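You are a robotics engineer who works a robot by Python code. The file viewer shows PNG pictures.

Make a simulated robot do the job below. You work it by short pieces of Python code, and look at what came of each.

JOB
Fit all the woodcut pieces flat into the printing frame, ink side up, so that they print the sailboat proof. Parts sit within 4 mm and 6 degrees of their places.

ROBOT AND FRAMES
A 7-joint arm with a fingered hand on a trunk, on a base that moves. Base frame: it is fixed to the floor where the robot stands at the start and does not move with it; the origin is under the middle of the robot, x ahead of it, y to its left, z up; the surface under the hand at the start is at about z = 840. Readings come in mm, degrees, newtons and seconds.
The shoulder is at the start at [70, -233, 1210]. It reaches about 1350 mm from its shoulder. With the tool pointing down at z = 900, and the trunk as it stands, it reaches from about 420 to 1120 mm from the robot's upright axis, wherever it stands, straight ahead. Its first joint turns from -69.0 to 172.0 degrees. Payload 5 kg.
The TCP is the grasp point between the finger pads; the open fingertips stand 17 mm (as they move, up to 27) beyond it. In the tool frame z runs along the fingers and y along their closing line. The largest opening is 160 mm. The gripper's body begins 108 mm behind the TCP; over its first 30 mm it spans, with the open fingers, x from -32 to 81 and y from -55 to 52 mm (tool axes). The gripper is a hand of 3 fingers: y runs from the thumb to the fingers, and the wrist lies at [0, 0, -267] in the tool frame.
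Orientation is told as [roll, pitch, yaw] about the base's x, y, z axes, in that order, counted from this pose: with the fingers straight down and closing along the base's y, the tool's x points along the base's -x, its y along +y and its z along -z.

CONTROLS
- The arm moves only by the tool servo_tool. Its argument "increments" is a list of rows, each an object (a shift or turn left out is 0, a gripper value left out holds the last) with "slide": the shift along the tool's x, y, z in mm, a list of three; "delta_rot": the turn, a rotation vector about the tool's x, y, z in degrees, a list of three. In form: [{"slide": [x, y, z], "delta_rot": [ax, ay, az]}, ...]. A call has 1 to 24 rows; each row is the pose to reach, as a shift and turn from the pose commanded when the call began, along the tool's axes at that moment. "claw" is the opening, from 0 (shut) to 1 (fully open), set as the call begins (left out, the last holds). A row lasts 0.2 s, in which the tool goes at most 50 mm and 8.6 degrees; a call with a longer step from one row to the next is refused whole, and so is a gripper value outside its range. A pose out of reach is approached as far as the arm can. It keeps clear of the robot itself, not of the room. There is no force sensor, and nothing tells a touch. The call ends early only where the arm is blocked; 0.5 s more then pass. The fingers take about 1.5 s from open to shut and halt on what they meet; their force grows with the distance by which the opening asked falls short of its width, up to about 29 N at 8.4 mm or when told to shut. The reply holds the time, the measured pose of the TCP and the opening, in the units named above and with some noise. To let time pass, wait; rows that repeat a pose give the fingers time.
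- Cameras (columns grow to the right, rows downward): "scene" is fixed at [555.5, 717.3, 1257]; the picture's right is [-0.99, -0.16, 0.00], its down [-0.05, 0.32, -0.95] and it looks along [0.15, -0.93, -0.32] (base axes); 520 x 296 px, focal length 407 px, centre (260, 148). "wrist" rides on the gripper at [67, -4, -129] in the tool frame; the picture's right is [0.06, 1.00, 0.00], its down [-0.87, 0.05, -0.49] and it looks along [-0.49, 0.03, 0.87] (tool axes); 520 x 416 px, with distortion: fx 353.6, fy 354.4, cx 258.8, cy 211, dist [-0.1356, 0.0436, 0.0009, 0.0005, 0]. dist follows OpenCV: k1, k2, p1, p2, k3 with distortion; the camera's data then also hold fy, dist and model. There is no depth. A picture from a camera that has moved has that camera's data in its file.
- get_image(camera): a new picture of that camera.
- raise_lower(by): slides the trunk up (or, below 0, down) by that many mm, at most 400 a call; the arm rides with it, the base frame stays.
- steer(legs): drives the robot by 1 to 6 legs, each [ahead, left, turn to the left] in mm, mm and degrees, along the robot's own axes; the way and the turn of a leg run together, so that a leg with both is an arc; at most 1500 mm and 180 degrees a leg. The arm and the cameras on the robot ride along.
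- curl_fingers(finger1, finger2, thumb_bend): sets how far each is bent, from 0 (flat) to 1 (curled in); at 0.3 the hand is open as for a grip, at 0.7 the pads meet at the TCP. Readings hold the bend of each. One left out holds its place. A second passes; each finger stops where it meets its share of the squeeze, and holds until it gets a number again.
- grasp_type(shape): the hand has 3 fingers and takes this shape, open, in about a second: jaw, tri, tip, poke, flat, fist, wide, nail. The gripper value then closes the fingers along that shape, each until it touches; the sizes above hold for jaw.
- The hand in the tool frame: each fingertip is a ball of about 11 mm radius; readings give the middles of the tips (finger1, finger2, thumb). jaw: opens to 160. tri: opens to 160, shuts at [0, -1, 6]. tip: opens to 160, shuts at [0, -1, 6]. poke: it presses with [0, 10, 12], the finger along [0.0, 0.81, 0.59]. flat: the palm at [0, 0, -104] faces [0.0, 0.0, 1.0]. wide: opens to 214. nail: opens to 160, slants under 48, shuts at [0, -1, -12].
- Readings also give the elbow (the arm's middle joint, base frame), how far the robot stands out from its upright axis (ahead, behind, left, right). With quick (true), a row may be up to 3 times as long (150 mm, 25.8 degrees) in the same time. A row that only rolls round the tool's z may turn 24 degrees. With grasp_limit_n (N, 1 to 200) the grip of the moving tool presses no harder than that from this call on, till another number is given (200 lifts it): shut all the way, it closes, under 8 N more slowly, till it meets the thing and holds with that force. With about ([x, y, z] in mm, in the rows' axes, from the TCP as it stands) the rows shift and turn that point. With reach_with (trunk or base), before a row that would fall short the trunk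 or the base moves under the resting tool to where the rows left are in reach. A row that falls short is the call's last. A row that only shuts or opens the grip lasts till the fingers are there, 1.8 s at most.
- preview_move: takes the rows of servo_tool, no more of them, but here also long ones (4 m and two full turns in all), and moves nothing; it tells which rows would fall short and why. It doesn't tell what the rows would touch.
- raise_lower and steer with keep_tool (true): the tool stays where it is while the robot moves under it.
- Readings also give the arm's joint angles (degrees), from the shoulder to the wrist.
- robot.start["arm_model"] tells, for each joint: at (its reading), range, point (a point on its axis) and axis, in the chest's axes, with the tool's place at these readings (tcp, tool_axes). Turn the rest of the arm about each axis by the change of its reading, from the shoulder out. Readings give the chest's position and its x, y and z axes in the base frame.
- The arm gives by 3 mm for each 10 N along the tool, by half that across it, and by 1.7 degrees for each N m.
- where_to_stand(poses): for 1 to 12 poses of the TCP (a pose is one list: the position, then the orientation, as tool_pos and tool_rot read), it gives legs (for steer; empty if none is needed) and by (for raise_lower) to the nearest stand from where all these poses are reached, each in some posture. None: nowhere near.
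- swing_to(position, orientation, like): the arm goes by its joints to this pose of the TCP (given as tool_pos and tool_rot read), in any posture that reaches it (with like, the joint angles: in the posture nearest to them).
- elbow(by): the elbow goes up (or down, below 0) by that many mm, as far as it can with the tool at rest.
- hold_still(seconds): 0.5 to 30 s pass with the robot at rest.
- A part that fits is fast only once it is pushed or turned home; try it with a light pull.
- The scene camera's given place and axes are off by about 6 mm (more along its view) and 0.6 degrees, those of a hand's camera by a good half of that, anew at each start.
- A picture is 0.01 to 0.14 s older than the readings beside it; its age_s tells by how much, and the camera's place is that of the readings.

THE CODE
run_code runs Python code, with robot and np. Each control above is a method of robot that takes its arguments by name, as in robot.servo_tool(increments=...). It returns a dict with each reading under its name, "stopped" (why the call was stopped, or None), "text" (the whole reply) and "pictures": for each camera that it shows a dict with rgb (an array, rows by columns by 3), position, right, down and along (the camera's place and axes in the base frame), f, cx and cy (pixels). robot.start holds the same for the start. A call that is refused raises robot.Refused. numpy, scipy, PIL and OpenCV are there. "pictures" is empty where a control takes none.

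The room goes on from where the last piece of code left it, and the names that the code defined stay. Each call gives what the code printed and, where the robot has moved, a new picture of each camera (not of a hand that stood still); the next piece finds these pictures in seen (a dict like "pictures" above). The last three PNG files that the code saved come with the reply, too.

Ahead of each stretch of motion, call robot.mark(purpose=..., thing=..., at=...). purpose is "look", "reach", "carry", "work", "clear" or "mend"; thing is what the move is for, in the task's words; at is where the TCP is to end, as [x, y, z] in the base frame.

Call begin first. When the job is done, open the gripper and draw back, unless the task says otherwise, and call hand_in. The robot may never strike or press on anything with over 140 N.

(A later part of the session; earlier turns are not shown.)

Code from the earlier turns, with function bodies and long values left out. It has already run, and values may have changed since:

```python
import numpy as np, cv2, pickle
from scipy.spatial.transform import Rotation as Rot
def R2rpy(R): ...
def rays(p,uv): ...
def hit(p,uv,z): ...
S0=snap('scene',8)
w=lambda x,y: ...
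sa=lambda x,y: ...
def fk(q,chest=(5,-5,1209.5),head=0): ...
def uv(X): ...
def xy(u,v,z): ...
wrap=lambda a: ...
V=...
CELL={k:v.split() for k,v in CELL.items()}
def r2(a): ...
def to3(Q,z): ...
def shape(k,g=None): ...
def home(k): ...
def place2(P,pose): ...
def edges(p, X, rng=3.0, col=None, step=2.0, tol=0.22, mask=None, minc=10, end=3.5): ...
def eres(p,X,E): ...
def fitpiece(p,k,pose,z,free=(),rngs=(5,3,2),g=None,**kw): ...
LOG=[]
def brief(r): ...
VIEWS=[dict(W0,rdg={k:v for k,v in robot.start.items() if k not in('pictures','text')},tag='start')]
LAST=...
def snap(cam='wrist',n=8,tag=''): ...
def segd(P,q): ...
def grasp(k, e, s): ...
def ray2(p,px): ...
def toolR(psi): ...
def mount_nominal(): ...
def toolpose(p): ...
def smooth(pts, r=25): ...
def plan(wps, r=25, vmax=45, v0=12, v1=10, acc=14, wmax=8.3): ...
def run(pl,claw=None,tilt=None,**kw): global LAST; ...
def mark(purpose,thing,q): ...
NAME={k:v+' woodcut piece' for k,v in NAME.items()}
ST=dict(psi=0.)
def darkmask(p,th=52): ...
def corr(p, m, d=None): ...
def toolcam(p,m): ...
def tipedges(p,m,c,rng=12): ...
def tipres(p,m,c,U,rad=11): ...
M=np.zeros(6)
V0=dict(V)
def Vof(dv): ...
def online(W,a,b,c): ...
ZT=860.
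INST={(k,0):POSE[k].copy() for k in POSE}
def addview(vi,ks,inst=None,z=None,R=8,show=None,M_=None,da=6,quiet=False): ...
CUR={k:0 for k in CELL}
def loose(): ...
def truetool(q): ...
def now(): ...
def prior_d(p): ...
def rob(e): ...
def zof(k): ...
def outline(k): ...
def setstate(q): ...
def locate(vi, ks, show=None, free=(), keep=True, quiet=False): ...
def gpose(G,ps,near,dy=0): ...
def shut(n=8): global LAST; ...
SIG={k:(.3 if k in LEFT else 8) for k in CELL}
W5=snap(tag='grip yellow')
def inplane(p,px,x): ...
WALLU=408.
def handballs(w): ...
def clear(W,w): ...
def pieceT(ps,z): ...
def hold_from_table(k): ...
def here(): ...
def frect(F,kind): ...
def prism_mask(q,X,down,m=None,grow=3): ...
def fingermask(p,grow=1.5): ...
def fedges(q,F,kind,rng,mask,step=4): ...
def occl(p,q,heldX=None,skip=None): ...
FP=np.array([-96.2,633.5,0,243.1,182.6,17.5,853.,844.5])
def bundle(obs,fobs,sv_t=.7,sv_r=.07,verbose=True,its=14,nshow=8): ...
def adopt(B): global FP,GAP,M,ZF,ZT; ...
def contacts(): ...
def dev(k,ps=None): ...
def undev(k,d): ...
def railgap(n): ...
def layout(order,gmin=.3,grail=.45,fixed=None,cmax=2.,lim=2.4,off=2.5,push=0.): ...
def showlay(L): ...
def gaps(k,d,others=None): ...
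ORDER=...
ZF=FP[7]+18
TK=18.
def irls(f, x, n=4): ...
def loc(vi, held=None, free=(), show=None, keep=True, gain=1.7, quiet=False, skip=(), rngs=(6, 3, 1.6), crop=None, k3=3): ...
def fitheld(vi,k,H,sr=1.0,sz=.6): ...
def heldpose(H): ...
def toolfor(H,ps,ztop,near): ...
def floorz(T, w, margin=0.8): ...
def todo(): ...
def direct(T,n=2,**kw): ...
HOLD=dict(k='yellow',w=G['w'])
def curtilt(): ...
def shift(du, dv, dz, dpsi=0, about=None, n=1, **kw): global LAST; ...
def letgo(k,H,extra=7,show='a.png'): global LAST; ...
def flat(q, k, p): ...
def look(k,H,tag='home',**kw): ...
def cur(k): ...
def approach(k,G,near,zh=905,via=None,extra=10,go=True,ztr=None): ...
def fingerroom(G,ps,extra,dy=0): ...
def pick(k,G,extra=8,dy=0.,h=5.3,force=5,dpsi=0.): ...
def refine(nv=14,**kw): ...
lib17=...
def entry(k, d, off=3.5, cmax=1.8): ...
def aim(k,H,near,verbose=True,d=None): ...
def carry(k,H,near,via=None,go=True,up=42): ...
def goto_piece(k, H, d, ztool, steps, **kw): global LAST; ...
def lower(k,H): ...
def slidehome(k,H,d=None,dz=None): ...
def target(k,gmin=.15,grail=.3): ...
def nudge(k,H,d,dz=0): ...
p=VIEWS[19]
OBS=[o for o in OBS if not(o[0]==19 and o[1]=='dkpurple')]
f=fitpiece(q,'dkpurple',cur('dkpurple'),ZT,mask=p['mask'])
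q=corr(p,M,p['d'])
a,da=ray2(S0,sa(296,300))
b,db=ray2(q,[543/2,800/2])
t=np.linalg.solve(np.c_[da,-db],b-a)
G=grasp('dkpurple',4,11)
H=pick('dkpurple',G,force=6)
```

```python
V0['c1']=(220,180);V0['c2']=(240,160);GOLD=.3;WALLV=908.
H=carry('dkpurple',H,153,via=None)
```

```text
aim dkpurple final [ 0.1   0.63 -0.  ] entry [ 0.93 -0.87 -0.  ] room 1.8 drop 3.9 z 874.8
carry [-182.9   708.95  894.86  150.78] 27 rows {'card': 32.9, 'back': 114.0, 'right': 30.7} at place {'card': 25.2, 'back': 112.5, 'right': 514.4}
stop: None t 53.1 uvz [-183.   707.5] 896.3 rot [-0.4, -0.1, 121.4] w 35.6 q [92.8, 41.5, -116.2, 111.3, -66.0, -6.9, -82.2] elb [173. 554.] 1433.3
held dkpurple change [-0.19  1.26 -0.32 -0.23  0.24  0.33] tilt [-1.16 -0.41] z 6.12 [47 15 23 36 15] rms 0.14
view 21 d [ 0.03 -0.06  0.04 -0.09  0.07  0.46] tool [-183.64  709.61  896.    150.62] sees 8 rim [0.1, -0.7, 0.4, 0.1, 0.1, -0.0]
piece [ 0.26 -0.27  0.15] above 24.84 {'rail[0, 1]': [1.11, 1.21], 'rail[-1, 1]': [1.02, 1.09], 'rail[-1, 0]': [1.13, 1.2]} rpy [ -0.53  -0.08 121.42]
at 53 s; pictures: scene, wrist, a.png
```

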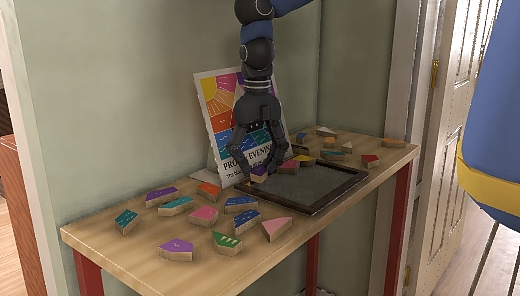

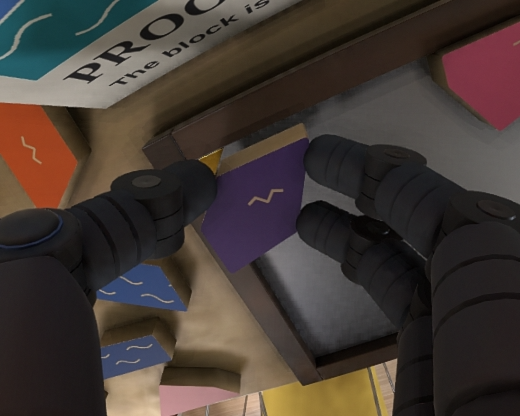

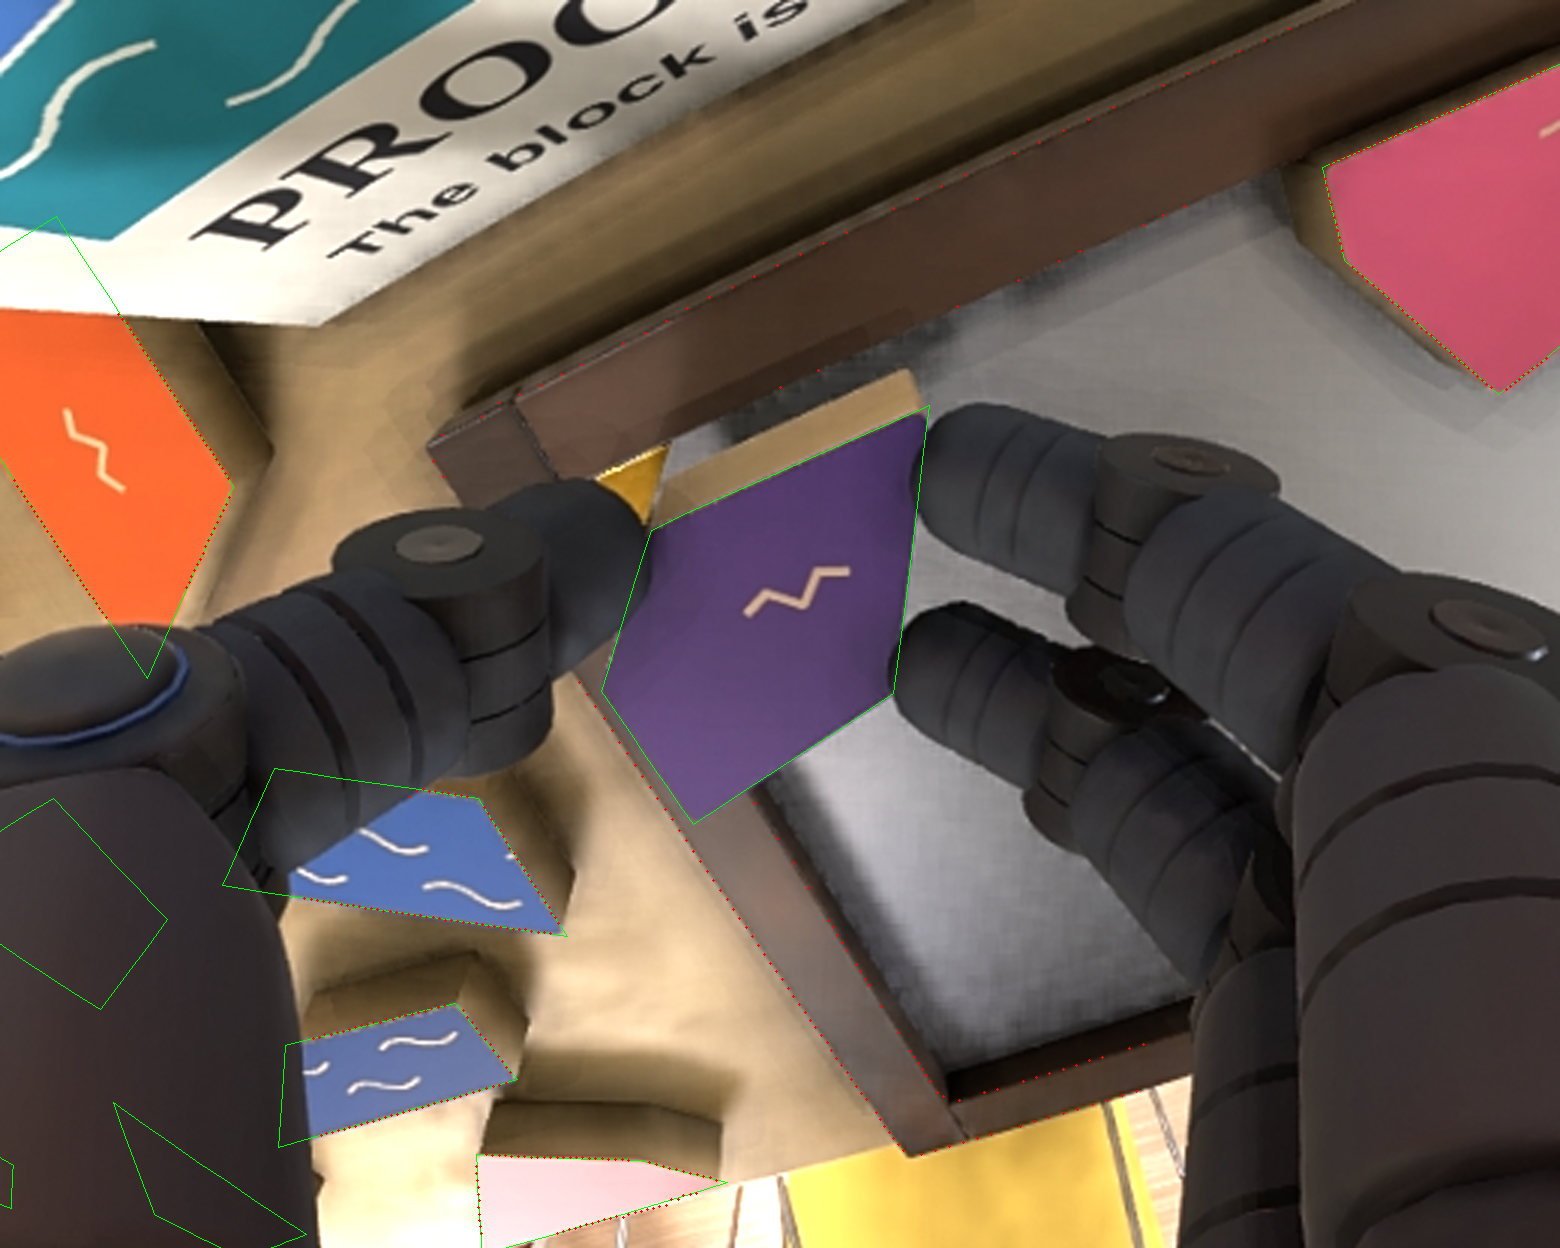

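```python
p=VIEWS[21];q=corr(p,M,p['d'])
P=(uv(hit(q,[w(669,446),w(659,483),w(647,520)],FP[6]))-FP[:2])@r2(FP[2]);print(P,(P[:,1]-P[:,0]-190)/2**.5)
lib17b=r'''
def lower(k,H,cmax=2.2):
    Te,Tf,d=aim(k,H,here()[3]);D=here()[2]-Te[2];n=max(2,int(np.ceil((D-4)/5)))
    steps=[(.7,1.2/D),(1,3.5/D)]+[(1,(3.5+(D-3.5)*(1-(1-(i+1)/n)**1.4))/D) for i in range(n)]
    goto_piece(k,H,HOLD['de'],Te[2],steps)
    H,ps,z,g=look(k,H,'in',show='a.png',k3=2);HOLD['H']=H;print('   z over plan',round(here()[2]-Te[2],2));return H
def slidehome(k,H,d=None,dz=None):
    d=HOLD['d'] if d is None else np.asarray(d,float);z=here()[2]+(dz if dz is not None else 0)
    goto_piece(k,H,d,z,[(.45,.45),(.85,.85),(1,1)])
    H,ps,z,g=look(k,H,'home',show='a.png',k3=2);HOLD['H']=H;return H,g
'''
exec(lib17b)
import inspect
lib17=lib17.replace('off=3.5,cmax=1.8','off=3.5,cmax=2.2');_t=target;exec(lib17);exec(lib17b);target=_t
H=lower('dkpurple',H)
```

```text
[[-100.63   89.53]
 [-105.27   84.5 ]
 [-110.38   79.45]] [ 0.11 -0.17 -0.12]
aim dkpurple final [ 0.1   0.63 -0.  ] entry [ 1.33 -1.27 -0.  ] room 2.2 drop 3.6 z 874.8
stop: None t 54.5 uvz [-182.7  707.3] 874.7 rot [0.1, 0.0, 121.4] w 35.6 q [91.2, 40.9, -116.7, 110.1, -65.4, -8.2, -82.8] elb [166. 557.] 1422.9
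held dkpurple change [-0.52 -0.12  0.15  0.08  0.   -0.08] tilt [-1.04 -0.93] z 6.04 [47 15 23 36 15] rms 0.18
view 22 d [-0.01 -0.04  0.03 -0.13  0.19  0.29] tool [-182.44  708.79  874.21  150.63] sees 5 rim [0.0, -0.5, 0.4, -0.0, 0.1, -0.1]
piece [ 1.76 -1.12  0.02] above 3.08 {'rail[0, 1]': [2.04, 2.06], 'rail[-1, 1]': [2.71, 2.72], 'rail[-1, 0]': [2.63, 2.64]} rpy [  0.06   0.09 121.43]
   z over plan -0.56
at 55 s; pictures: scene, wrist, a.png
```

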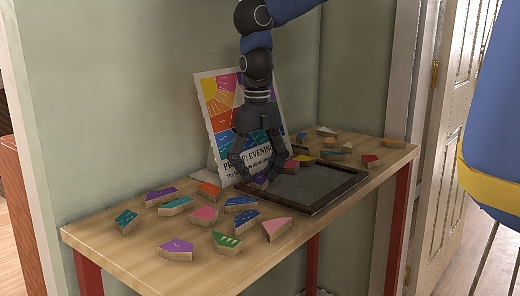

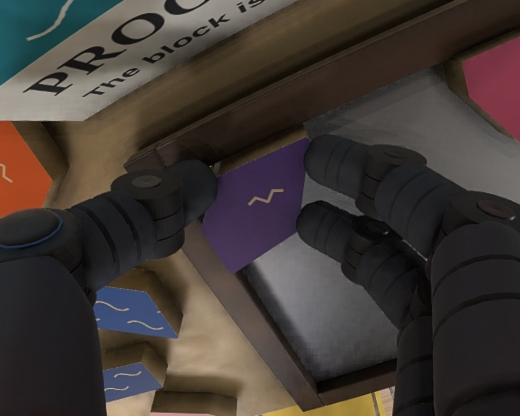

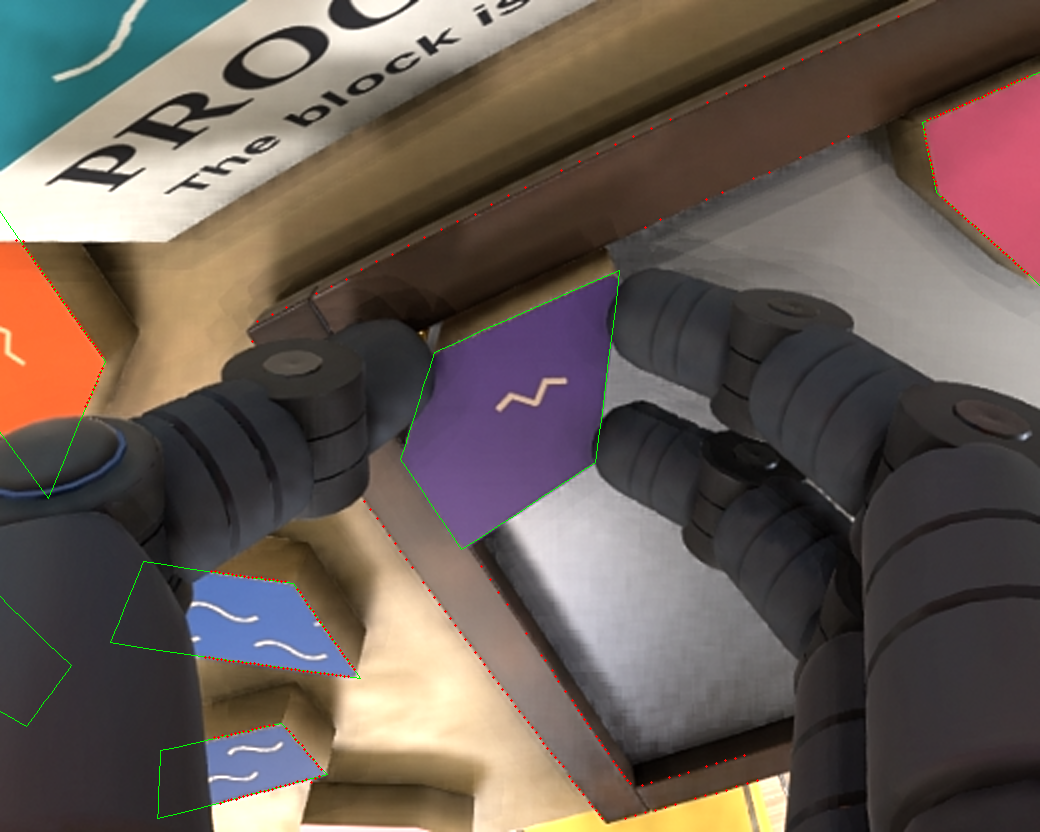

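```python
GOLD=0.
def finish(k,H,d=None,dz=0,tol=.8):
    if d is not None: HOLD['d']=np.asarray(d,float)
    H,g=slidehome(k,H,dz=dz);ps,z=heldpose(H);e=dev(k,ps)-HOLD['d']
    if abs(e[:2]).max()<tol and abs(e[2])<1.2: letgo(k,H)
    else: print('NOT LET GO',e)
    return H
def letgo(k,H,extra=7,show='a.png'):
    global LAST
    ps,z=heldpose(H);a=here();mark('clear',NAME[k],a)
    LAST=robot.servo_tool(increments=[dict(slide=[0,0,0])],claw=(HOLD['w']+extra)/160);LOG.append({k:v for k,v in LAST.items() if k!='pictures'})
    CUR[k]=max(100,CUR[k]+1);INST[(k,CUR[k])]=ps;SIG[k]=.9
    p=snap(tag='set '+k);vi=len(VIEWS)-1;q=loc(vi,free=[k],show=show,k3=2)
    t=flat(q,k,p);print('SET',k,'dev',dev(k),'let go at',dev(k,ps),'level',t,gaps(k,dev(k)))
    print({j:dev(j).round(1).tolist() for j in ORDER if CUR[j]>=100})
H=finish('dkpurple',H,[0,.55,0],dz=.3)
```

```text
stop: None t 55.5 uvz [-185.3  709.8] 874.9 rot [0.1, 0.0, 121.4] w 34.8 q [91.1, 40.7, -116.6, 109.9, -65.4, -8.1, -82.8] elb [166. 558.] 1420.6
held dkpurple change [ 0.08 -1.52  0.28  0.01  0.07 -0.19] tilt [ 0.49 -0.84] z 5.85 [47 16 23 36 14] rms 0.23
view 23 d [-0.04 -0.05  0.03 -0.41  0.12  0.05] tool [-184.09  710.34  874.44  150.62] sees 5 rim [0.1, -0.7, 0.4, 0.0, 0.1, -0.1]
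piece [ 0.02  0.15 -0.25] above 3.51 {'rail[0, 1]': [0.93, 0.76], 'rail[-1, 1]': [0.32, 0.21], 'rail[-1, 0]': [0.89, 0.77]} rpy [  0.08   0.07 121.42]
view 24 d [ 0.   -0.02  0.04 -0.33  0.09 -0.17] tool [-184.14  710.56  874.22  150.64] sees 6 rim [-0.0, -0.6, 0.4, -0.1, 0.1, -0.2]
   dkpurple [-190.59  701.04    0.48] moved [-0.25  0.22  0.86] [46 24 23 36 43] 0.27 
SET dkpurple dev [-0.23  0.37  0.61] let go at [ 0.02  0.15 -0.25] level {'tilt': [0.2, -0.7], 'dz': 0.7, 'sd': [0.6, 0.5, 0.4], 'rms': 0.27} {'rail[0, 1]': [0.19, 0.62], 'rail[-1, 1]': [-0.16, 0.12], 'rail[-1, 0]': [0.63, 0.92]}
{'yellow': [0.9, -1.1, -0.1], 'pinkray': [0.4, 0.4, 0.1], 'dkpurple': [-0.2, 0.4, 0.6]}
at 57 s; pictures: scene, wrist, a.png
```

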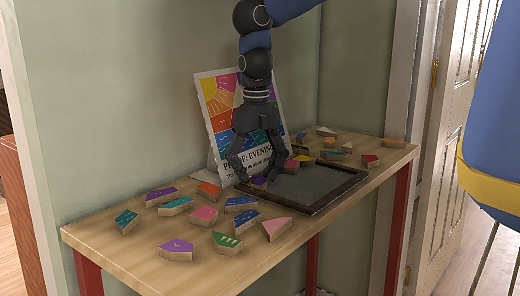

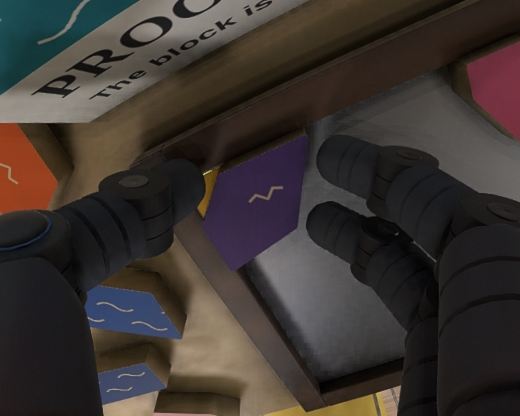

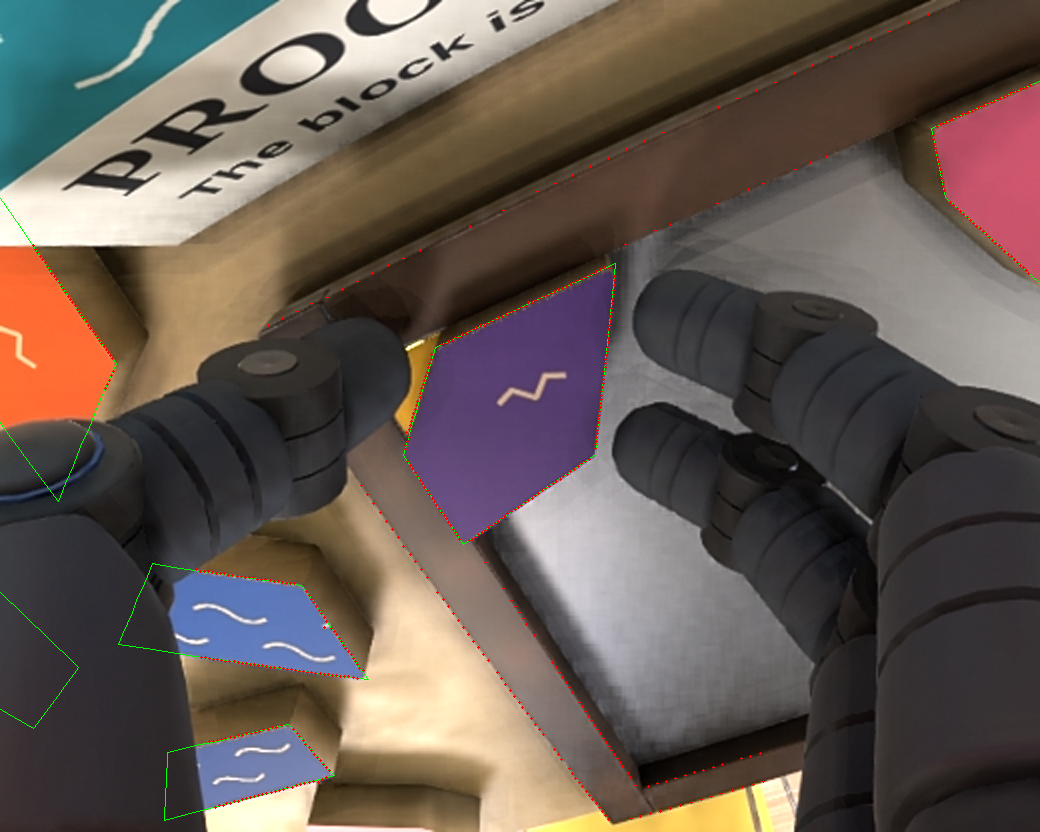

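```python
# calibrate the scene camera on the pieces as they lay at the start
ks=[k for k in CELL if k not in('hull','yellow','teal','ltblue','ltorange','cream')];Es={};d=np.zeros(6)
P0={k:INST[(k,0)] for k in ks}
def sc(d,p=S0): return corr(p,np.zeros(6),d)
for rg in(4,2,1.5):
    Es={k:edges(sc(d),to3(place2(shape(k),P0[k]),ZT),rg,step=1.,end=2,tol=.35) for k in ks}
    d,sd=irls(lambda y:(np.concatenate([eres(sc(y),to3(place2(shape(k),P0[k]),ZT),E) for k,E in Es.items() if len(E)])/.5,y/[.6,.6,.6,7,7,7]),d,3)
print(d,sd);DS=d;SC=sc(d)
q0=corr(VIEWS[0],M,VIEWS[0]['d']);q2=corr(VIEWS[2],M,VIEWS[2]['d'])
for sp in([(220+.5)/4-.5,(900+.5)/4-.5],[(100+.5)/4-.5,(260+.5)/4-.5]):
    for qq,wp in((q0,[380+290.5/8-.5,280+570.5/8-.5]),(q2,w(300,1050))):
        a,da=ray2(SC,sp);b,db=ray2(qq,wp);t=np.linalg.solve(np.c_[da,-db],b-a);print('wall corner',a+t[0]*da)
p=VIEWS[19];a,da=ray2(SC,sa(296,300));b,db=ray2(corr(p,M,p['d']),[543/2,800/2]);t=np.linalg.solve(np.c_[da,-db],b-a);print('room corner',a+t[0]*da)
R5,t5=truetool(corr(W5,M,W5['d']))
for nm,px,x in(('thumb outer',(140,470),0),('thumb outer2',(158,520),-10),('thumb hub',(222,520),-14),('finger outer',(815,425),-20),('finger hub',(770,430),-28),('thumb low',(345,745),-5)):
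    r=R5.T@rays(SC,[(px[0]+.5)/8-.5+120,(px[1]+.5)/8-.5+150])[0];o=R5.T@(SC['position']-t5);print(nm,o+r*(x-o[0])/r[0])
print(cur('purple'),cur('ltteal'))
for e,s in((2,0),(2,8),(2,12),(1,0),(1,4),(1,-4)):
    g=grasp('purple',e,s);c,psi=gpose(g,cur('purple'),80);print(e,s,round(g['w'],1),round(g['al']),round(g['m']),round(g['vd']),c,psi,clear(np.r_[c,ZT+5,psi],g['w']+6),fingerroom(g,cur('purple'),6))
```

```text
[ 0.03 -0.14  0.14 -4.55 -8.06 -3.25] [0.06 0.06 0.08 1.27 0.82 1.47]
wall corner [-581.34  911.87]
wall corner [-580.83  913.16]
wall corner [-581.16  911.77]
wall corner [-580.66  913.03]
room corner [416.89 906.48]
thumb outer [  0.   -76.78 -64.01]
thumb outer2 [-10.   -75.66 -56.23]
thumb hub [-14.   -62.87 -54.99]
finger outer [-20.    73.33 -49.32]
finger hub [-28.    59.19 -54.84]
thumb low [ -5.   -39.13  13.18]
[-374.52  836.54  343.52] [-382.15  770.34  174.27]
2 0 33.7 7 22 21 [-374.31  837.75] 80.32748936508256 {'card': 34.9, 'back': -5.8, 'right': 690.6} [(8.7, 'ltteal'), (13.0, 'ltteal'), (73.4, 'ltteal')]
2 8 32.7 7 14 29 [-366.5   835.93] 80.32748936508256 {'card': 27.0, 'back': -3.8, 'right': 682.8} [(7.6, 'ltteal'), (11.8, 'ltteal'), (71.3, 'ltteal')]
2 12 32.2 7 10 30 [-362.6   835.03] 80.32748936508256 {'card': 23.0, 'back': -2.8, 'right': 678.9} [(7.0, 'ltteal'), (11.3, 'ltteal'), (70.3, 'ltteal')]
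1 0 64.6 52 -11 0 [-372.7   834.72] -45.09032837862537 {'card': 61.8, 'back': -0.6, 'right': 717.6} [(45.7, 'dkteal'), (74.9, 'dkteal'), (8.4, 'ltteal')]
1 4 59.0 55 -7 6 [-377.51  833.88] -45.09032837862537 {'card': 67.4, 'back': 1.1, 'right': 723.2} [(41.9, 'dkteal'), (71.0, 'dkteal'), (7.9, 'ltteal')]
1 -4 67.8 25 -15 0 [-368.75  836.42] -45.09032837862537 {'card': 57.3, 'back': -2.7, 'right': 713.2} [(49.5, 'dkteal'), (78.8, 'dkteal'), (11.4, 'ltteal')]
at 57 s; pictures: none, as the robot has not moved
```

```python
lib18=r'''
TL=np.zeros(3)
def toolRT(psi,tl=None): return toolR(psi)@Rot.from_rotvec(TL if tl is None else tl,degrees=True).as_matrix()
def run(pl,claw=None,**kw):
    global LAST
    R,t,psi,W=pl;n=len(W);e0=Rot.from_matrix(toolR(psi).T@R).as_rotvec(degrees=True)
    poses=[(toolRT(a[3],e0+(TL-e0)*min(1,(i+1)/max(1,n-2))),xy(*a[:3])) for i,a in enumerate(W)]
    while poses:
        m=len(poses) if len(poses)<=24 else min(24,(len(poses)+1)//2)
        part,poses=poses[:m],poses[m:]
        rows=[dict(slide=[round(float(x),2) for x in R.T@(b-t)],delta_rot=[round(float(x),3) for x in Rot.from_matrix(R.T@A).as_rotvec(degrees=True)]) for A,b in part]
        a=dict(kw)
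        if claw is not None: a['claw']=float(claw)
        LAST=robot.servo_tool(increments=rows,**a);LOG.append({k:v for k,v in LAST.items() if k not in('pictures',)})
        R,t=part[-1]
        if LAST['stopped']: break
    ST['psi']=float(W[-1,3]);ST['R'],ST['t']=R,t;brief(LAST)
    if LAST['stopped']: print(LAST['text']);raise RuntimeError('stopped')
    return LAST
def handballs(w):
    S=[];tip=w/2+11
    for x,s,k0 in((15,1,59.5),(-15,1,59.5),(0,-1,63)):
        kn=k0+.19*(w-40);ch=np.array([[x,s*tip,6,12],[x,s*(tip+.42*(kn-tip)),-19,13],[x,s*kn,-55,14.5],[x,s*36,-105,14]],float)
        for a,b in zip(ch[:-1],ch[1:]): S+=list(np.linspace(a,b,5))
    for z in(-125,-150):
        for y in(-28,0,28): S.append([0,y,z,33])
    for z in(-190,-230,-267): S.append([0,0,z,42])
    S+=[[70,-4,-135,22],[45,-4,-140,18]]
    return np.array(S)
def clear(W,w):
    S=handballs(w);best={}
    n=np.array([0,-np.cos(np.radians(18)),np.sin(np.radians(18))]);e=np.array([0,np.sin(np.radians(18)),np.cos(np.radians(18))])
    for a in np.atleast_2d(W):
        X=S[:,:3]@toolRT(a[3]).T+xy(*a[:3]);Y=np.c_[uv(X),X[:,2]];D=Y-[0,767,841]
        dc=np.sqrt((np.clip(Y[:,0],-248,58)-Y[:,0])**2+(np.clip(D@e,0,288)-D@e)**2+(np.clip(D@n,-4,0)-D@n)**2)-S[:,3]
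        for nm,d in(('card',dc),('back',909-.0055*Y[:,0]-Y[:,1]-S[:,3]),('right',np.hypot(np.maximum(WALLU-Y[:,0],0),np.maximum(480-Y[:,1],0))-S[:,3])):
            best[nm]=min(best.get(nm,1e9),round(float(d.min()),1))
    return best
def toolfor(H,ps,ztop,near):
    th=lambda psi:np.degrees(np.arctan2(*uv(toolRT(psi)@H[0][:,0])[::-1]))
    psi=near+float(wrap(ps[2]-th(near)));c=H[1]-H[0][:,2]*TK*.6;t=xy(ps[0],ps[1],ztop-TK*.6)-toolRT(psi)@c
    return np.r_[uv(t),t[2],psi]
def floorz(T,w,margin=.8):
    z=0;R=toolRT(T[3])
    for wd in(w-3,w+8):
        for x,s,dz in((15,1,6.3),(-15,1,6.3),(0,-1,5.3)):
            for dy,up_ in((0,0),(4,3),(8,8),(12,14)):
                o=R@[x,s*(wd/2+11+dy),dz-up_];c=uv(xy(*T[:3])+o);cf=r2(-FP[2])@(c-FP[:2])
                ob=[(segd(place2(shape(j),INST[(j,CUR[j])]),c)[0],ZF) for j in CELL if CUR[j]>=100]+[(0,FP[7])]
                ob.append((min(FP[3]/2-abs(cf[0]),FP[4]/2-abs(cf[1]),(cf[0]-cf[1]+190)/2**.5),FP[6]))
                for d,h in ob:
                    d=max(d-1,0)
                    if d<11.5: z=max(z,h+np.sqrt(11.5**2-d*d)-.5-o[2]+margin)
    return z
def plan(wps,r=25,vmax=47,v0=12,v1=10,acc=16,wmax=8.4):
    R,t,psi=now();K=vmax/wmax
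    P=np.array([np.r_[uv(t),t[2],psi]]+[list(a) for a in wps],float);P[:,3]*=K
    Q=smooth(P,r);D=np.diff(Q,axis=0);ds=np.maximum(np.linalg.norm(D[:,:3],axis=1),abs(D[:,3]));s=np.r_[0,np.cumsum(ds)];L=s[-1]
    for n in range(1,80):
        st=np.array([min(vmax,v0+acc*i,v1+acc*(n-1-i)) for i in range(n)],float)
        if st.sum()>=L: break
    ss=np.cumsum(st)*L/st.sum();W=np.array([np.interp(ss,s,Q[:,j]) for j in range(4)]).T;W[:,3]/=K
    return R,t,psi,W
'''
open('lib18.py','w').write(lib18);exec(lib18)
B=refine(nshow=4);setstate(corr(VIEWS[24],M,VIEWS[24]['d']))
TL=np.array([4.,0,0])
G=grasp('purple',2,8);c,psi=gpose(G,cur('purple'),80);print(c,psi,clear(np.r_[c+[0,-1],ZT+3.8,psi],G['w']+6))
a=here();T=np.r_[c+[0,-8],905,psi]
pl=plan([(a[0],a[1],912,a[3]),(-350,725,915,105),T],r=[22,70],v0=10);cl=clear(pl[3],46);print(len(pl[3]),cl)
assert min(cl.values())>5
mark('reach',NAME['purple'],np.r_[c,ZT+4]);run(pl,claw=(G['w']+12)/160)
snap(tag='hover purple');q=loc(len(VIEWS)-1,free=['purple'],show='a.png',k3=2);print(fingerroom(G,cur('purple'),7,1),cur('purple'))
```

```text
cost 680 7596 M [-0.3, -0.14, -0.07, 1.01, 0.63, 2.34] [0.03, 0.04, 0.05, 0.2, 0.45, 0.82] ZT,ZF,g,scale [858.9, 865.03, 0.34, 0.0] [0.94, 0.94, 0.02, 0.02]
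frame [-97.05, 632.65, -0.14, 241.36, 181.44, 17.32, 856.46, 847.36] [0.2, 0.22, 0.06, 0.24, 0.24, 0.04, 0.94, 0.96]
{'m1y': -0.21, 't3x': -0.16, 'c1x': 0.13}
 view 21 over dkpurple [0.03, -0.01, 0.03, 0.07, 0.1, 0.25]
 view 22 in dkpurple [-0.01, -0.01, 0.0, -0.04, 0.17, 0.16]
 view 23 home dkpurple [-0.05, -0.04, 0.01, -0.35, 0.11, 0.09]
 view 24 set dkpurple [-0.02, -0.03, 0.02, -0.3, 0.01, 0.07]
[-366.43  836.03] 80.3299125372011 {'card': 28.3, 'back': 3.5, 'right': 684.3}
12 {'card': 31.1, 'back': 9.1, 'right': 514.2}
stop: None t 59.5 uvz [-365.4  827. ] 905.8 rot [-3.6, 0.0, 50.9] w 45.0 q [87.4, 22.0, -106.1, 91.8, -72.3, -6.7, -10.0] elb [ -1. 645.] 1394.2
view 25 d [ 0.04 -0.02 -0.    0.07 -0.34 -0.37] tool [-365.52  828.4   905.63   80.08] sees 5 rim []
   purple [-374.48  836.6   343.54] moved [-0.04 -0.02  0.06] [52 33 67 26] 0.16 
[(6.1, 'ltteal'), (10.3, 'ltteal'), (70.9, 'ltteal')] [-374.48  836.6   343.54]
at 59 s; pictures: scene, wrist, a.png
```

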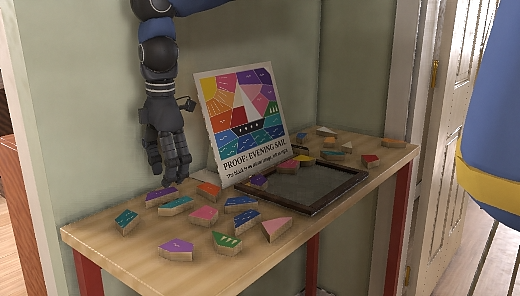

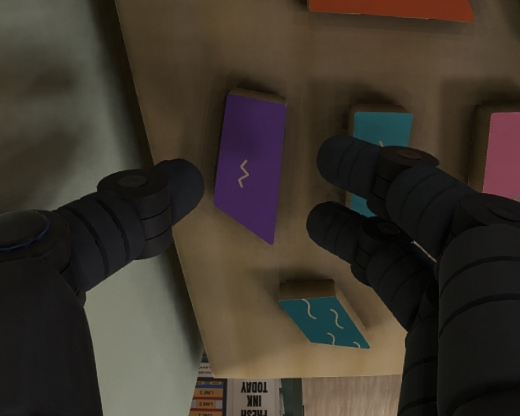

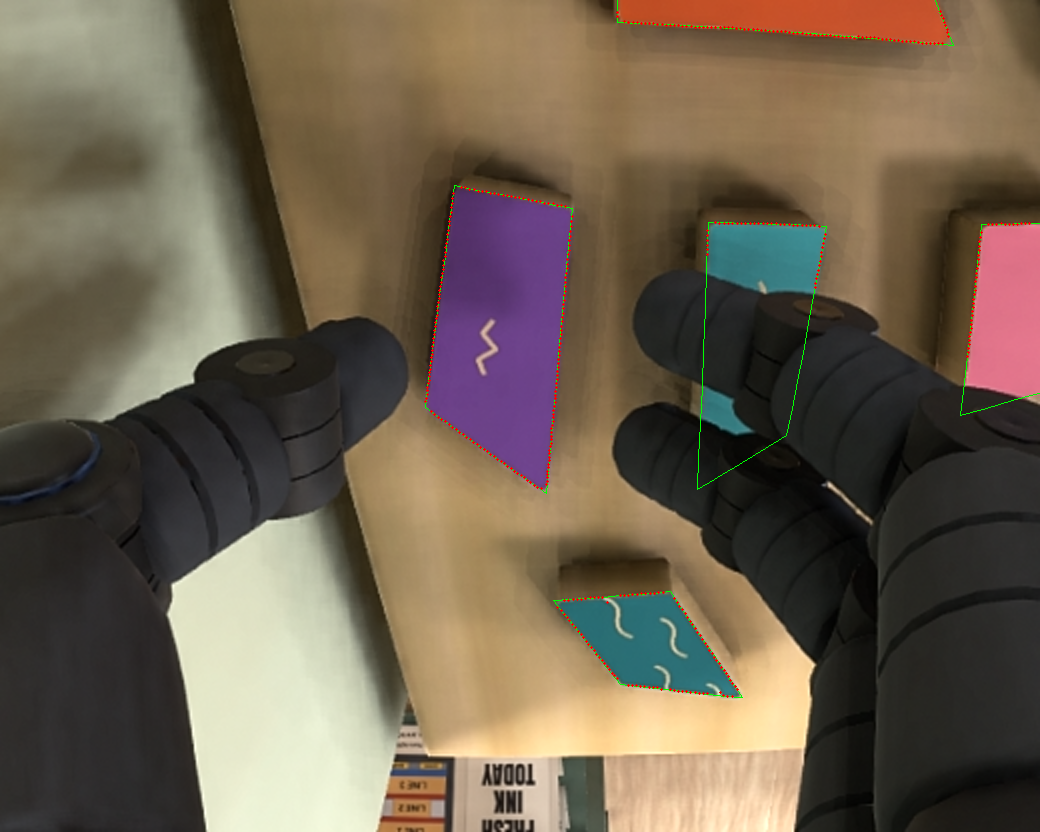

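```python
a,da=ray2(q,[390/2,770/2]);print('wall at corner',a+da*(-581-a[0])/da[0])
G=grasp('purple',2,6)
H=pick('purple',G,extra=7,dy=1.0,h=3.6,force=6)
```

```text
wall at corner [-581.    914.15]
down [-368.65  835.08  862.5    80.39] {'card': 30.5, 'back': 3.2, 'right': 684.4}
stop: None t 60.7 uvz [-367.9  834.6] 862.5 rot [-4.3, 0.1, 51.3] w 41.6 q [84.7, 20.7, -107.3, 88.6, -69.9, -9.1, -12.3] elb [ -8. 643.] 1369.6
stop: None t 61.8 uvz [-368.1  834.5] 862.9 rot [-4.3, 0.1, 51.3] w 30.1 q [84.8, 20.8, -107.3, 88.7, -69.9, -9.2, -12.2] elb [ -8. 639.] 1369.4
[[14.6, 24.6, 6.9], [-15.2, 25.0, 5.8], [-0.2, -29.0, 5.2]]
view 26 d [ 0.02 -0.04 -0.03  0.35 -0.59  0.23] tool [-368.38  836.28  863.47   80.52] sees 3 rim []
   purple [-374.25  838.    344.32] moved [0.23 1.4  0.78] [48 41 43 35] 0.16 
held purple change [-0.05  0.44  0.06  0.13  0.01 -0.34] tilt [-0.38 -4.43] z 4.27 [60 41 54 35] rms 0.15
at 62 s; pictures: scene, wrist, b.png
```

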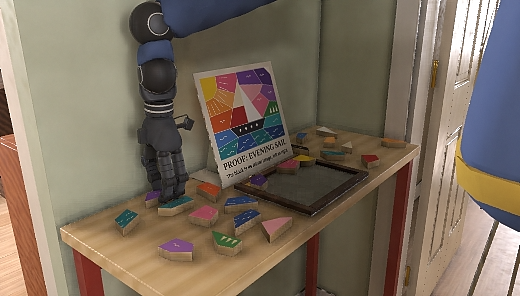

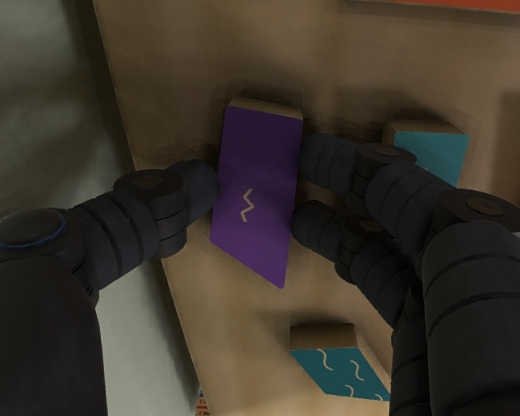

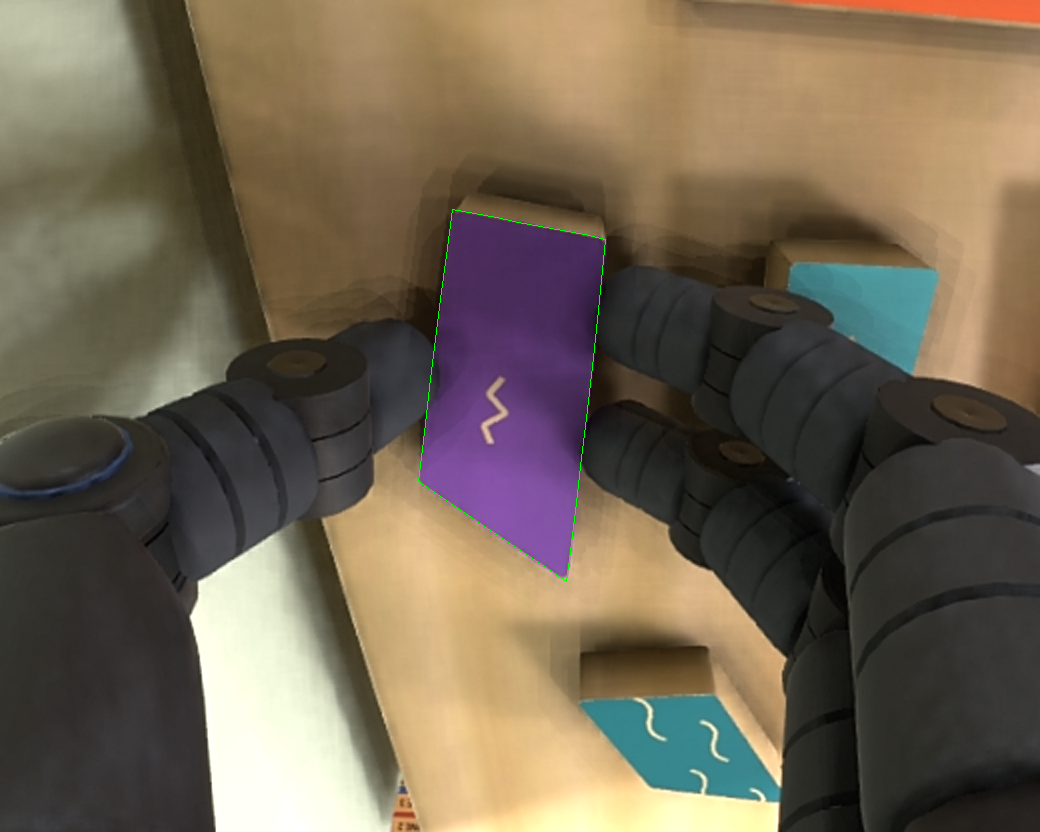

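```python
H=carry('purple',H,96,via=[(-355,700,908,90)])
```

```text
aim purple final [-0.16  0.62 -0.  ] entry [-0.73 -2.88  0.61] room 2.16 drop 3.7 z 872.9
carry [-125.58  701.71  893.3    96.77] 12 rows {'card': 27.6, 'back': 3.3, 'right': 441.4} at place {'card': 16.7, 'back': 131.4, 'right': 440.8}
stop: None t 64.6 uvz [-125.  699.] 892.3 rot [-3.9, -0.2, 67.5] w 30.1 q [91.0, 49.1, -114.3, 114.5, -65.9, -12.7, -33.1] elb [228. 504.] 1419.2
held purple change [-0.25  1.28 -0.37  0.02  0.17 -0.25] tilt [-1.69 -4.68] z 4.02 [50 32 54 35] rms 0.17
view 27 d [-0.11  0.06  0.03  1.09  0.87 -0.43] tool [-126.75  701.06  891.6    96.71] sees 7 rim [-0.7, 0.1, -0.1]
   navy [-341.63  612.75  175.56] moved [-0.67  0.11  0.01] [ 2 14  5  0] 0.15 WEAK
piece [-1.6  -3.74  0.84] above 22.57 {'rail[0, 1]': [4.1, 5.0], 'dkpurple': [1.73, 1.96], 'pinkray': [3.02, 3.13]} rpy [-3.96 -0.01 67.51]
at 65 s; pictures: scene, wrist, a.png
```

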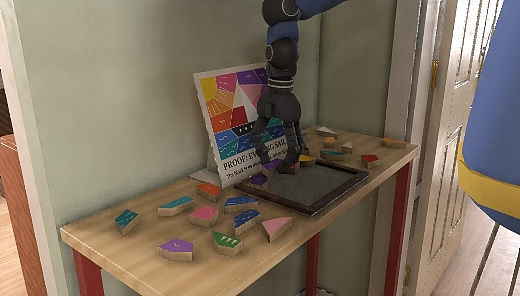

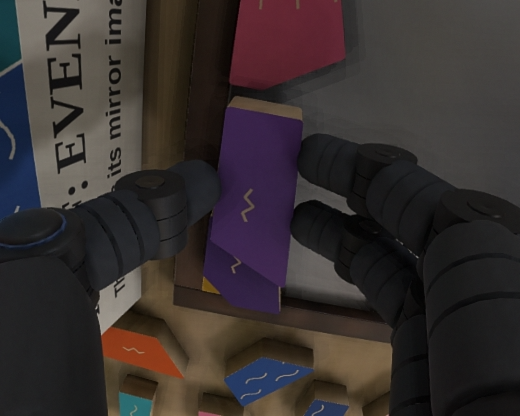

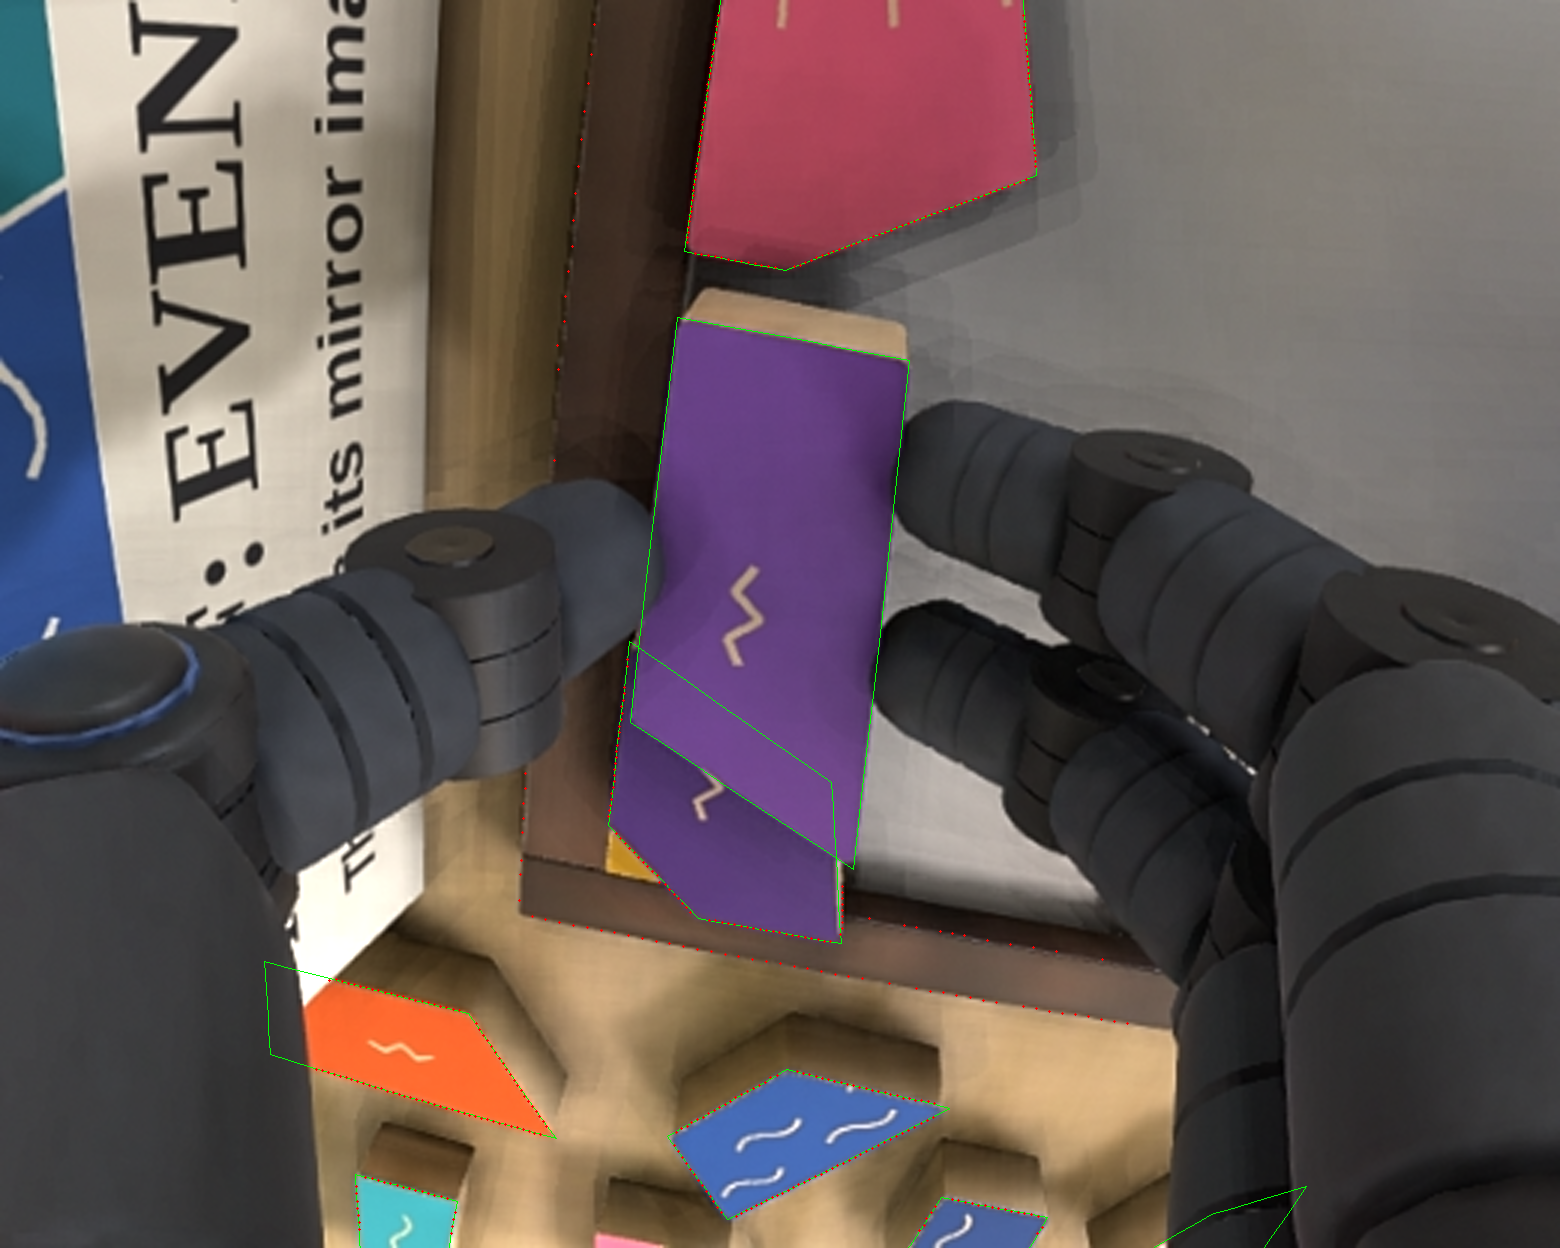

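```python
H=lower('purple',H)
ps,z=heldpose(H);g=gaps('purple',dev('purple',ps))
if abs(z-ZF-HOLD['drop'])<1.5: H=finish('purple',H,[0.1,.7,0])
```

```text
aim purple final [-0.16  0.62 -0.  ] entry [-0.71 -2.88  0.54] room 2.11 drop 3.9 z 872.9
stop: None t 65.9 uvz [-125.9  699.7] 873.7 rot [-3.9, -0.1, 67.4] w 30.1 q [89.4, 48.9, -114.6, 113.4, -64.8, -13.7, -34.0] elb [228. 505.] 1405.7
held purple change [-0.21  0.14  0.07  0.1   0.05  0.01] tilt [-1.83 -4.89] z 4.04 [49 41 53 35] rms 0.2
view 28 d [-0.07  0.05  0.03  0.75  0.78 -0.09] tool [-125.53  701.11  873.27   96.61] sees 4 rim [-0.7, -0.0, -0.0]
piece [-0.22 -3.75  0.67] above 4.22 {'rail[0, 1]': [4.22, 4.94], 'dkpurple': [3.02, 3.12], 'pinkray': [1.58, 1.65]} rpy [-3.96  0.05 67.41]
   z over plan 0.34
stop: None t 67.0 uvz [-125.3  704.1] 873.7 rot [-4.0, -0.3, 66.4] w 30.1 q [89.4, 48.7, -114.3, 112.7, -64.9, -13.2, -33.4] elb [226. 508.] 1406.9
held purple change [-1.56 -0.28 -0.18 -0.13  0.39  0.09] tilt [-1.56 -6.43] z 4.13 [52 15 51 35] rms 0.21
view 29 d [-0.09  0.1   0.    0.55  0.31  0.41] tool [-125.21  705.97  874.01   95.62] sees 4 rim [-0.7, -0.0, 0.0]
piece [-0.07  0.49 -0.07] above 4.85 {'rail[0, 1]': [0.47, 0.4], 'dkpurple': [1.19, 0.68], 'pinkray': [1.34, 1.24]} rpy [-3.86 -0.1  66.42]
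view 30 d [-0.04  0.05  0.    0.35  0.06  0.46] tool [-124.85  706.43  873.64   95.62] sees 5 rim [-0.6, 0.1, 0.0]
   purple [-130.9   704.92   -0.05] moved [-0.07 -0.04  0.16] [63 40 72 34] 0.29 
SET purple dev [-0.14  0.45  0.09] let go at [-0.07  0.49 -0.07] level {'tilt': [-0.2, -0.9], 'dz': 0.3, 'sd': [0.7, 0.3, 0.3], 'rms': 0.14} {'rail[0, 1]': [0.41, 0.51], 'dkpurple': [1.24, 0.75], 'pinkray': [1.6, 1.53]}
{'yellow': [0.8, -1.1, -0.1], 'pinkray': [0.8, 0.2, 0.4], 'dkpurple': [-0.5, -0.0, 0.7], 'purple': [-0.1, 0.4, 0.1]}
at 68 s; pictures: scene, wrist, a.png
```

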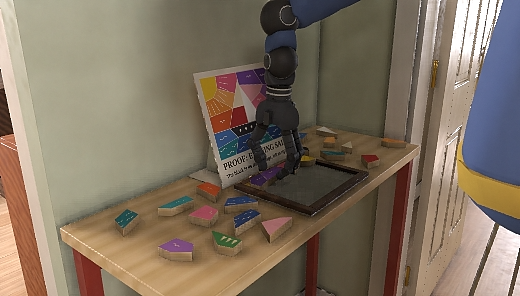

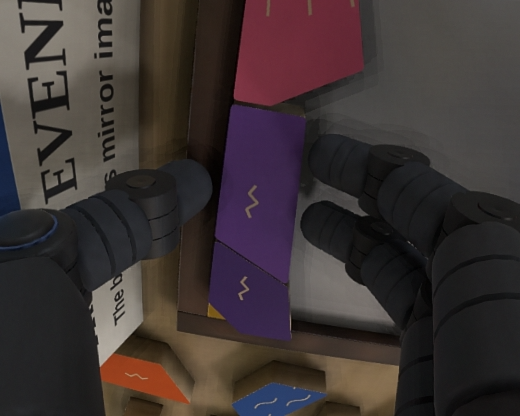

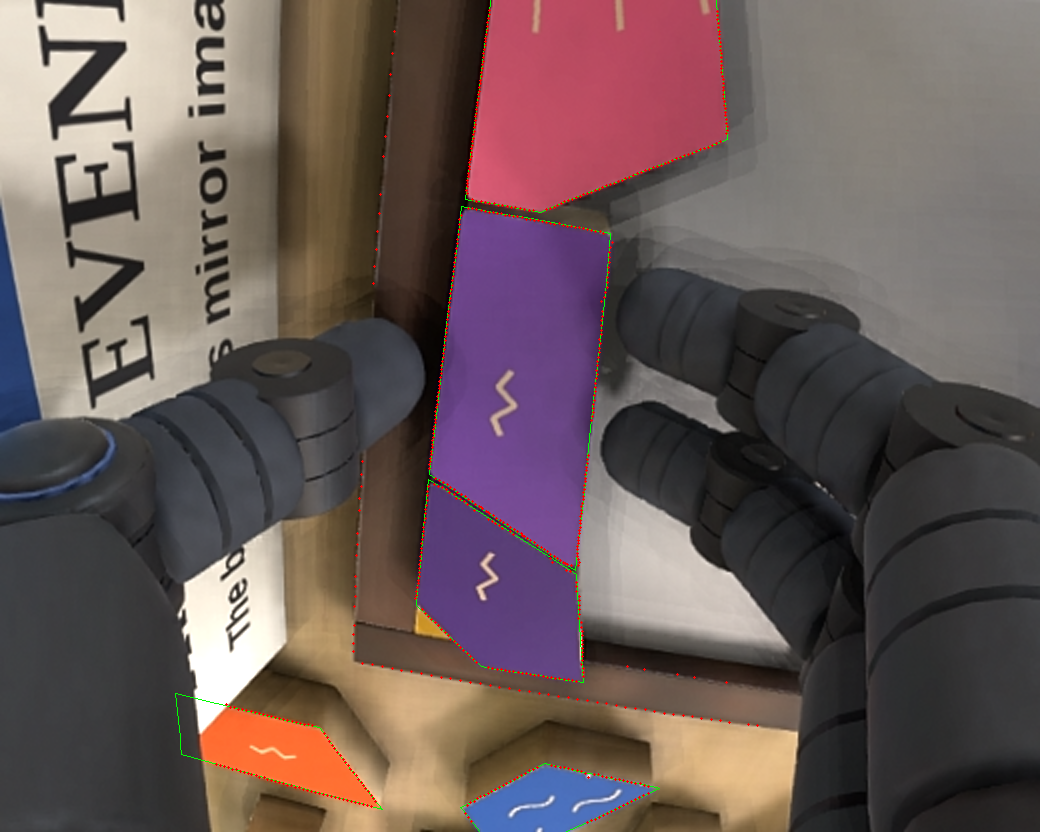

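```python
TL=np.zeros(3)
def fetch(k,G,near,zh=905,via=None,**kw):
    p0=cur(k).copy();s0=SIG[k];approach(k,G,near,zh=zh,via=via);d=cur(k)-p0
    room=fingerroom(G,cur(k),kw.get('extra',8),kw.get('dy',0))
    if SIG[k]>.7 or not any(o[0]==len(VIEWS)-1 and o[1]==k for o in OBS) or abs(d[:2]).max()>6 or min(r[0] for r in room)<0: print('NOT PICKED',d,room);return None
    return pick(k,G,**kw)
G=grasp('ltorange',2,0);print(G['w'],G['al'],cur('ltorange'),SIG['ltorange'])
H=fetch('ltorange',G,133,via=[(60,680,915,115)],force=6)
```

```text
30.574747080949358 13.694826589836094 [210.94 732.96  -2.34] 0.2
to ltorange [210.74 733.29 905.   121.03] 11 rows {'card': 13.4, 'back': 106.2, 'right': 117.3}
stop: None t 70.7 uvz [210.1 731.8] 905.4 rot [-0.2, 0.0, 91.8] w 39.5 q [98.6, 67.3, -121.4, 93.4, -66.2, 1.6, -94.9] elb [334. 355.] 1441.0
view 31 d [ 0.04  0.01 -0.    0.4  -0.57  0.15] tool [210.94 734.31 905.51 121.04] sees 8 rim [-0.0, 0.1, 0.1]
   ltorange [210.72 733.26  -2.57] moved [-0.21  0.3  -0.23] [45 29 50 21] 0.15 
   teal [106.86 663.48 304.12] moved [-0.12 -0.44 -0.21] [46 16 30  8] 0.15 
room [(25.6, 'cream'), (9.8, 'cream'), (41.4, 'ltblue')] [210.72 733.26  -2.57]
down [210.73 733.24 864.2  120.8 ] {'card': 106.2, 'back': 105.7, 'right': 117.2}
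stop: None t 71.9 uvz [210.8 731. ] 863.7 rot [-0.1, 0.1, 91.8] w 39.1 q [94.6, 66.3, -121.5, 91.7, -62.6, 0.6, -95.3] elb [328. 368.] 1423.4
stop: None t 73.0 uvz [210.7 731.2] 864.1 rot [-0.2, 0.1, 91.8] w 27.1 q [94.7, 66.3, -121.5, 91.8, -62.6, 0.6, -95.3] elb [328. 368.] 1423.4
[[15.9, 22.5, 6.5], [-14.9, 23.5, 5.9], [0.0, -25.0, 5.0]]
view 32 d [ 0.08  0.07  0.03  0.1   0.55 -0.51] tool [210.82 732.63 863.48 121.03] sees 6 rim [-0.1]
   ltorange [210.05 733.48   0.28] moved [-0.67  0.22  2.85] [32 36 19 28] 0.29 
held ltorange change [-0.7  -0.77  0.05 -0.23 -0.01  0.57] tilt [ 0.81 -0.8 ] z 5.16 [38 36 32 28] rms 0.17
at 73 s; pictures: scene, wrist, a.png, b.png
```

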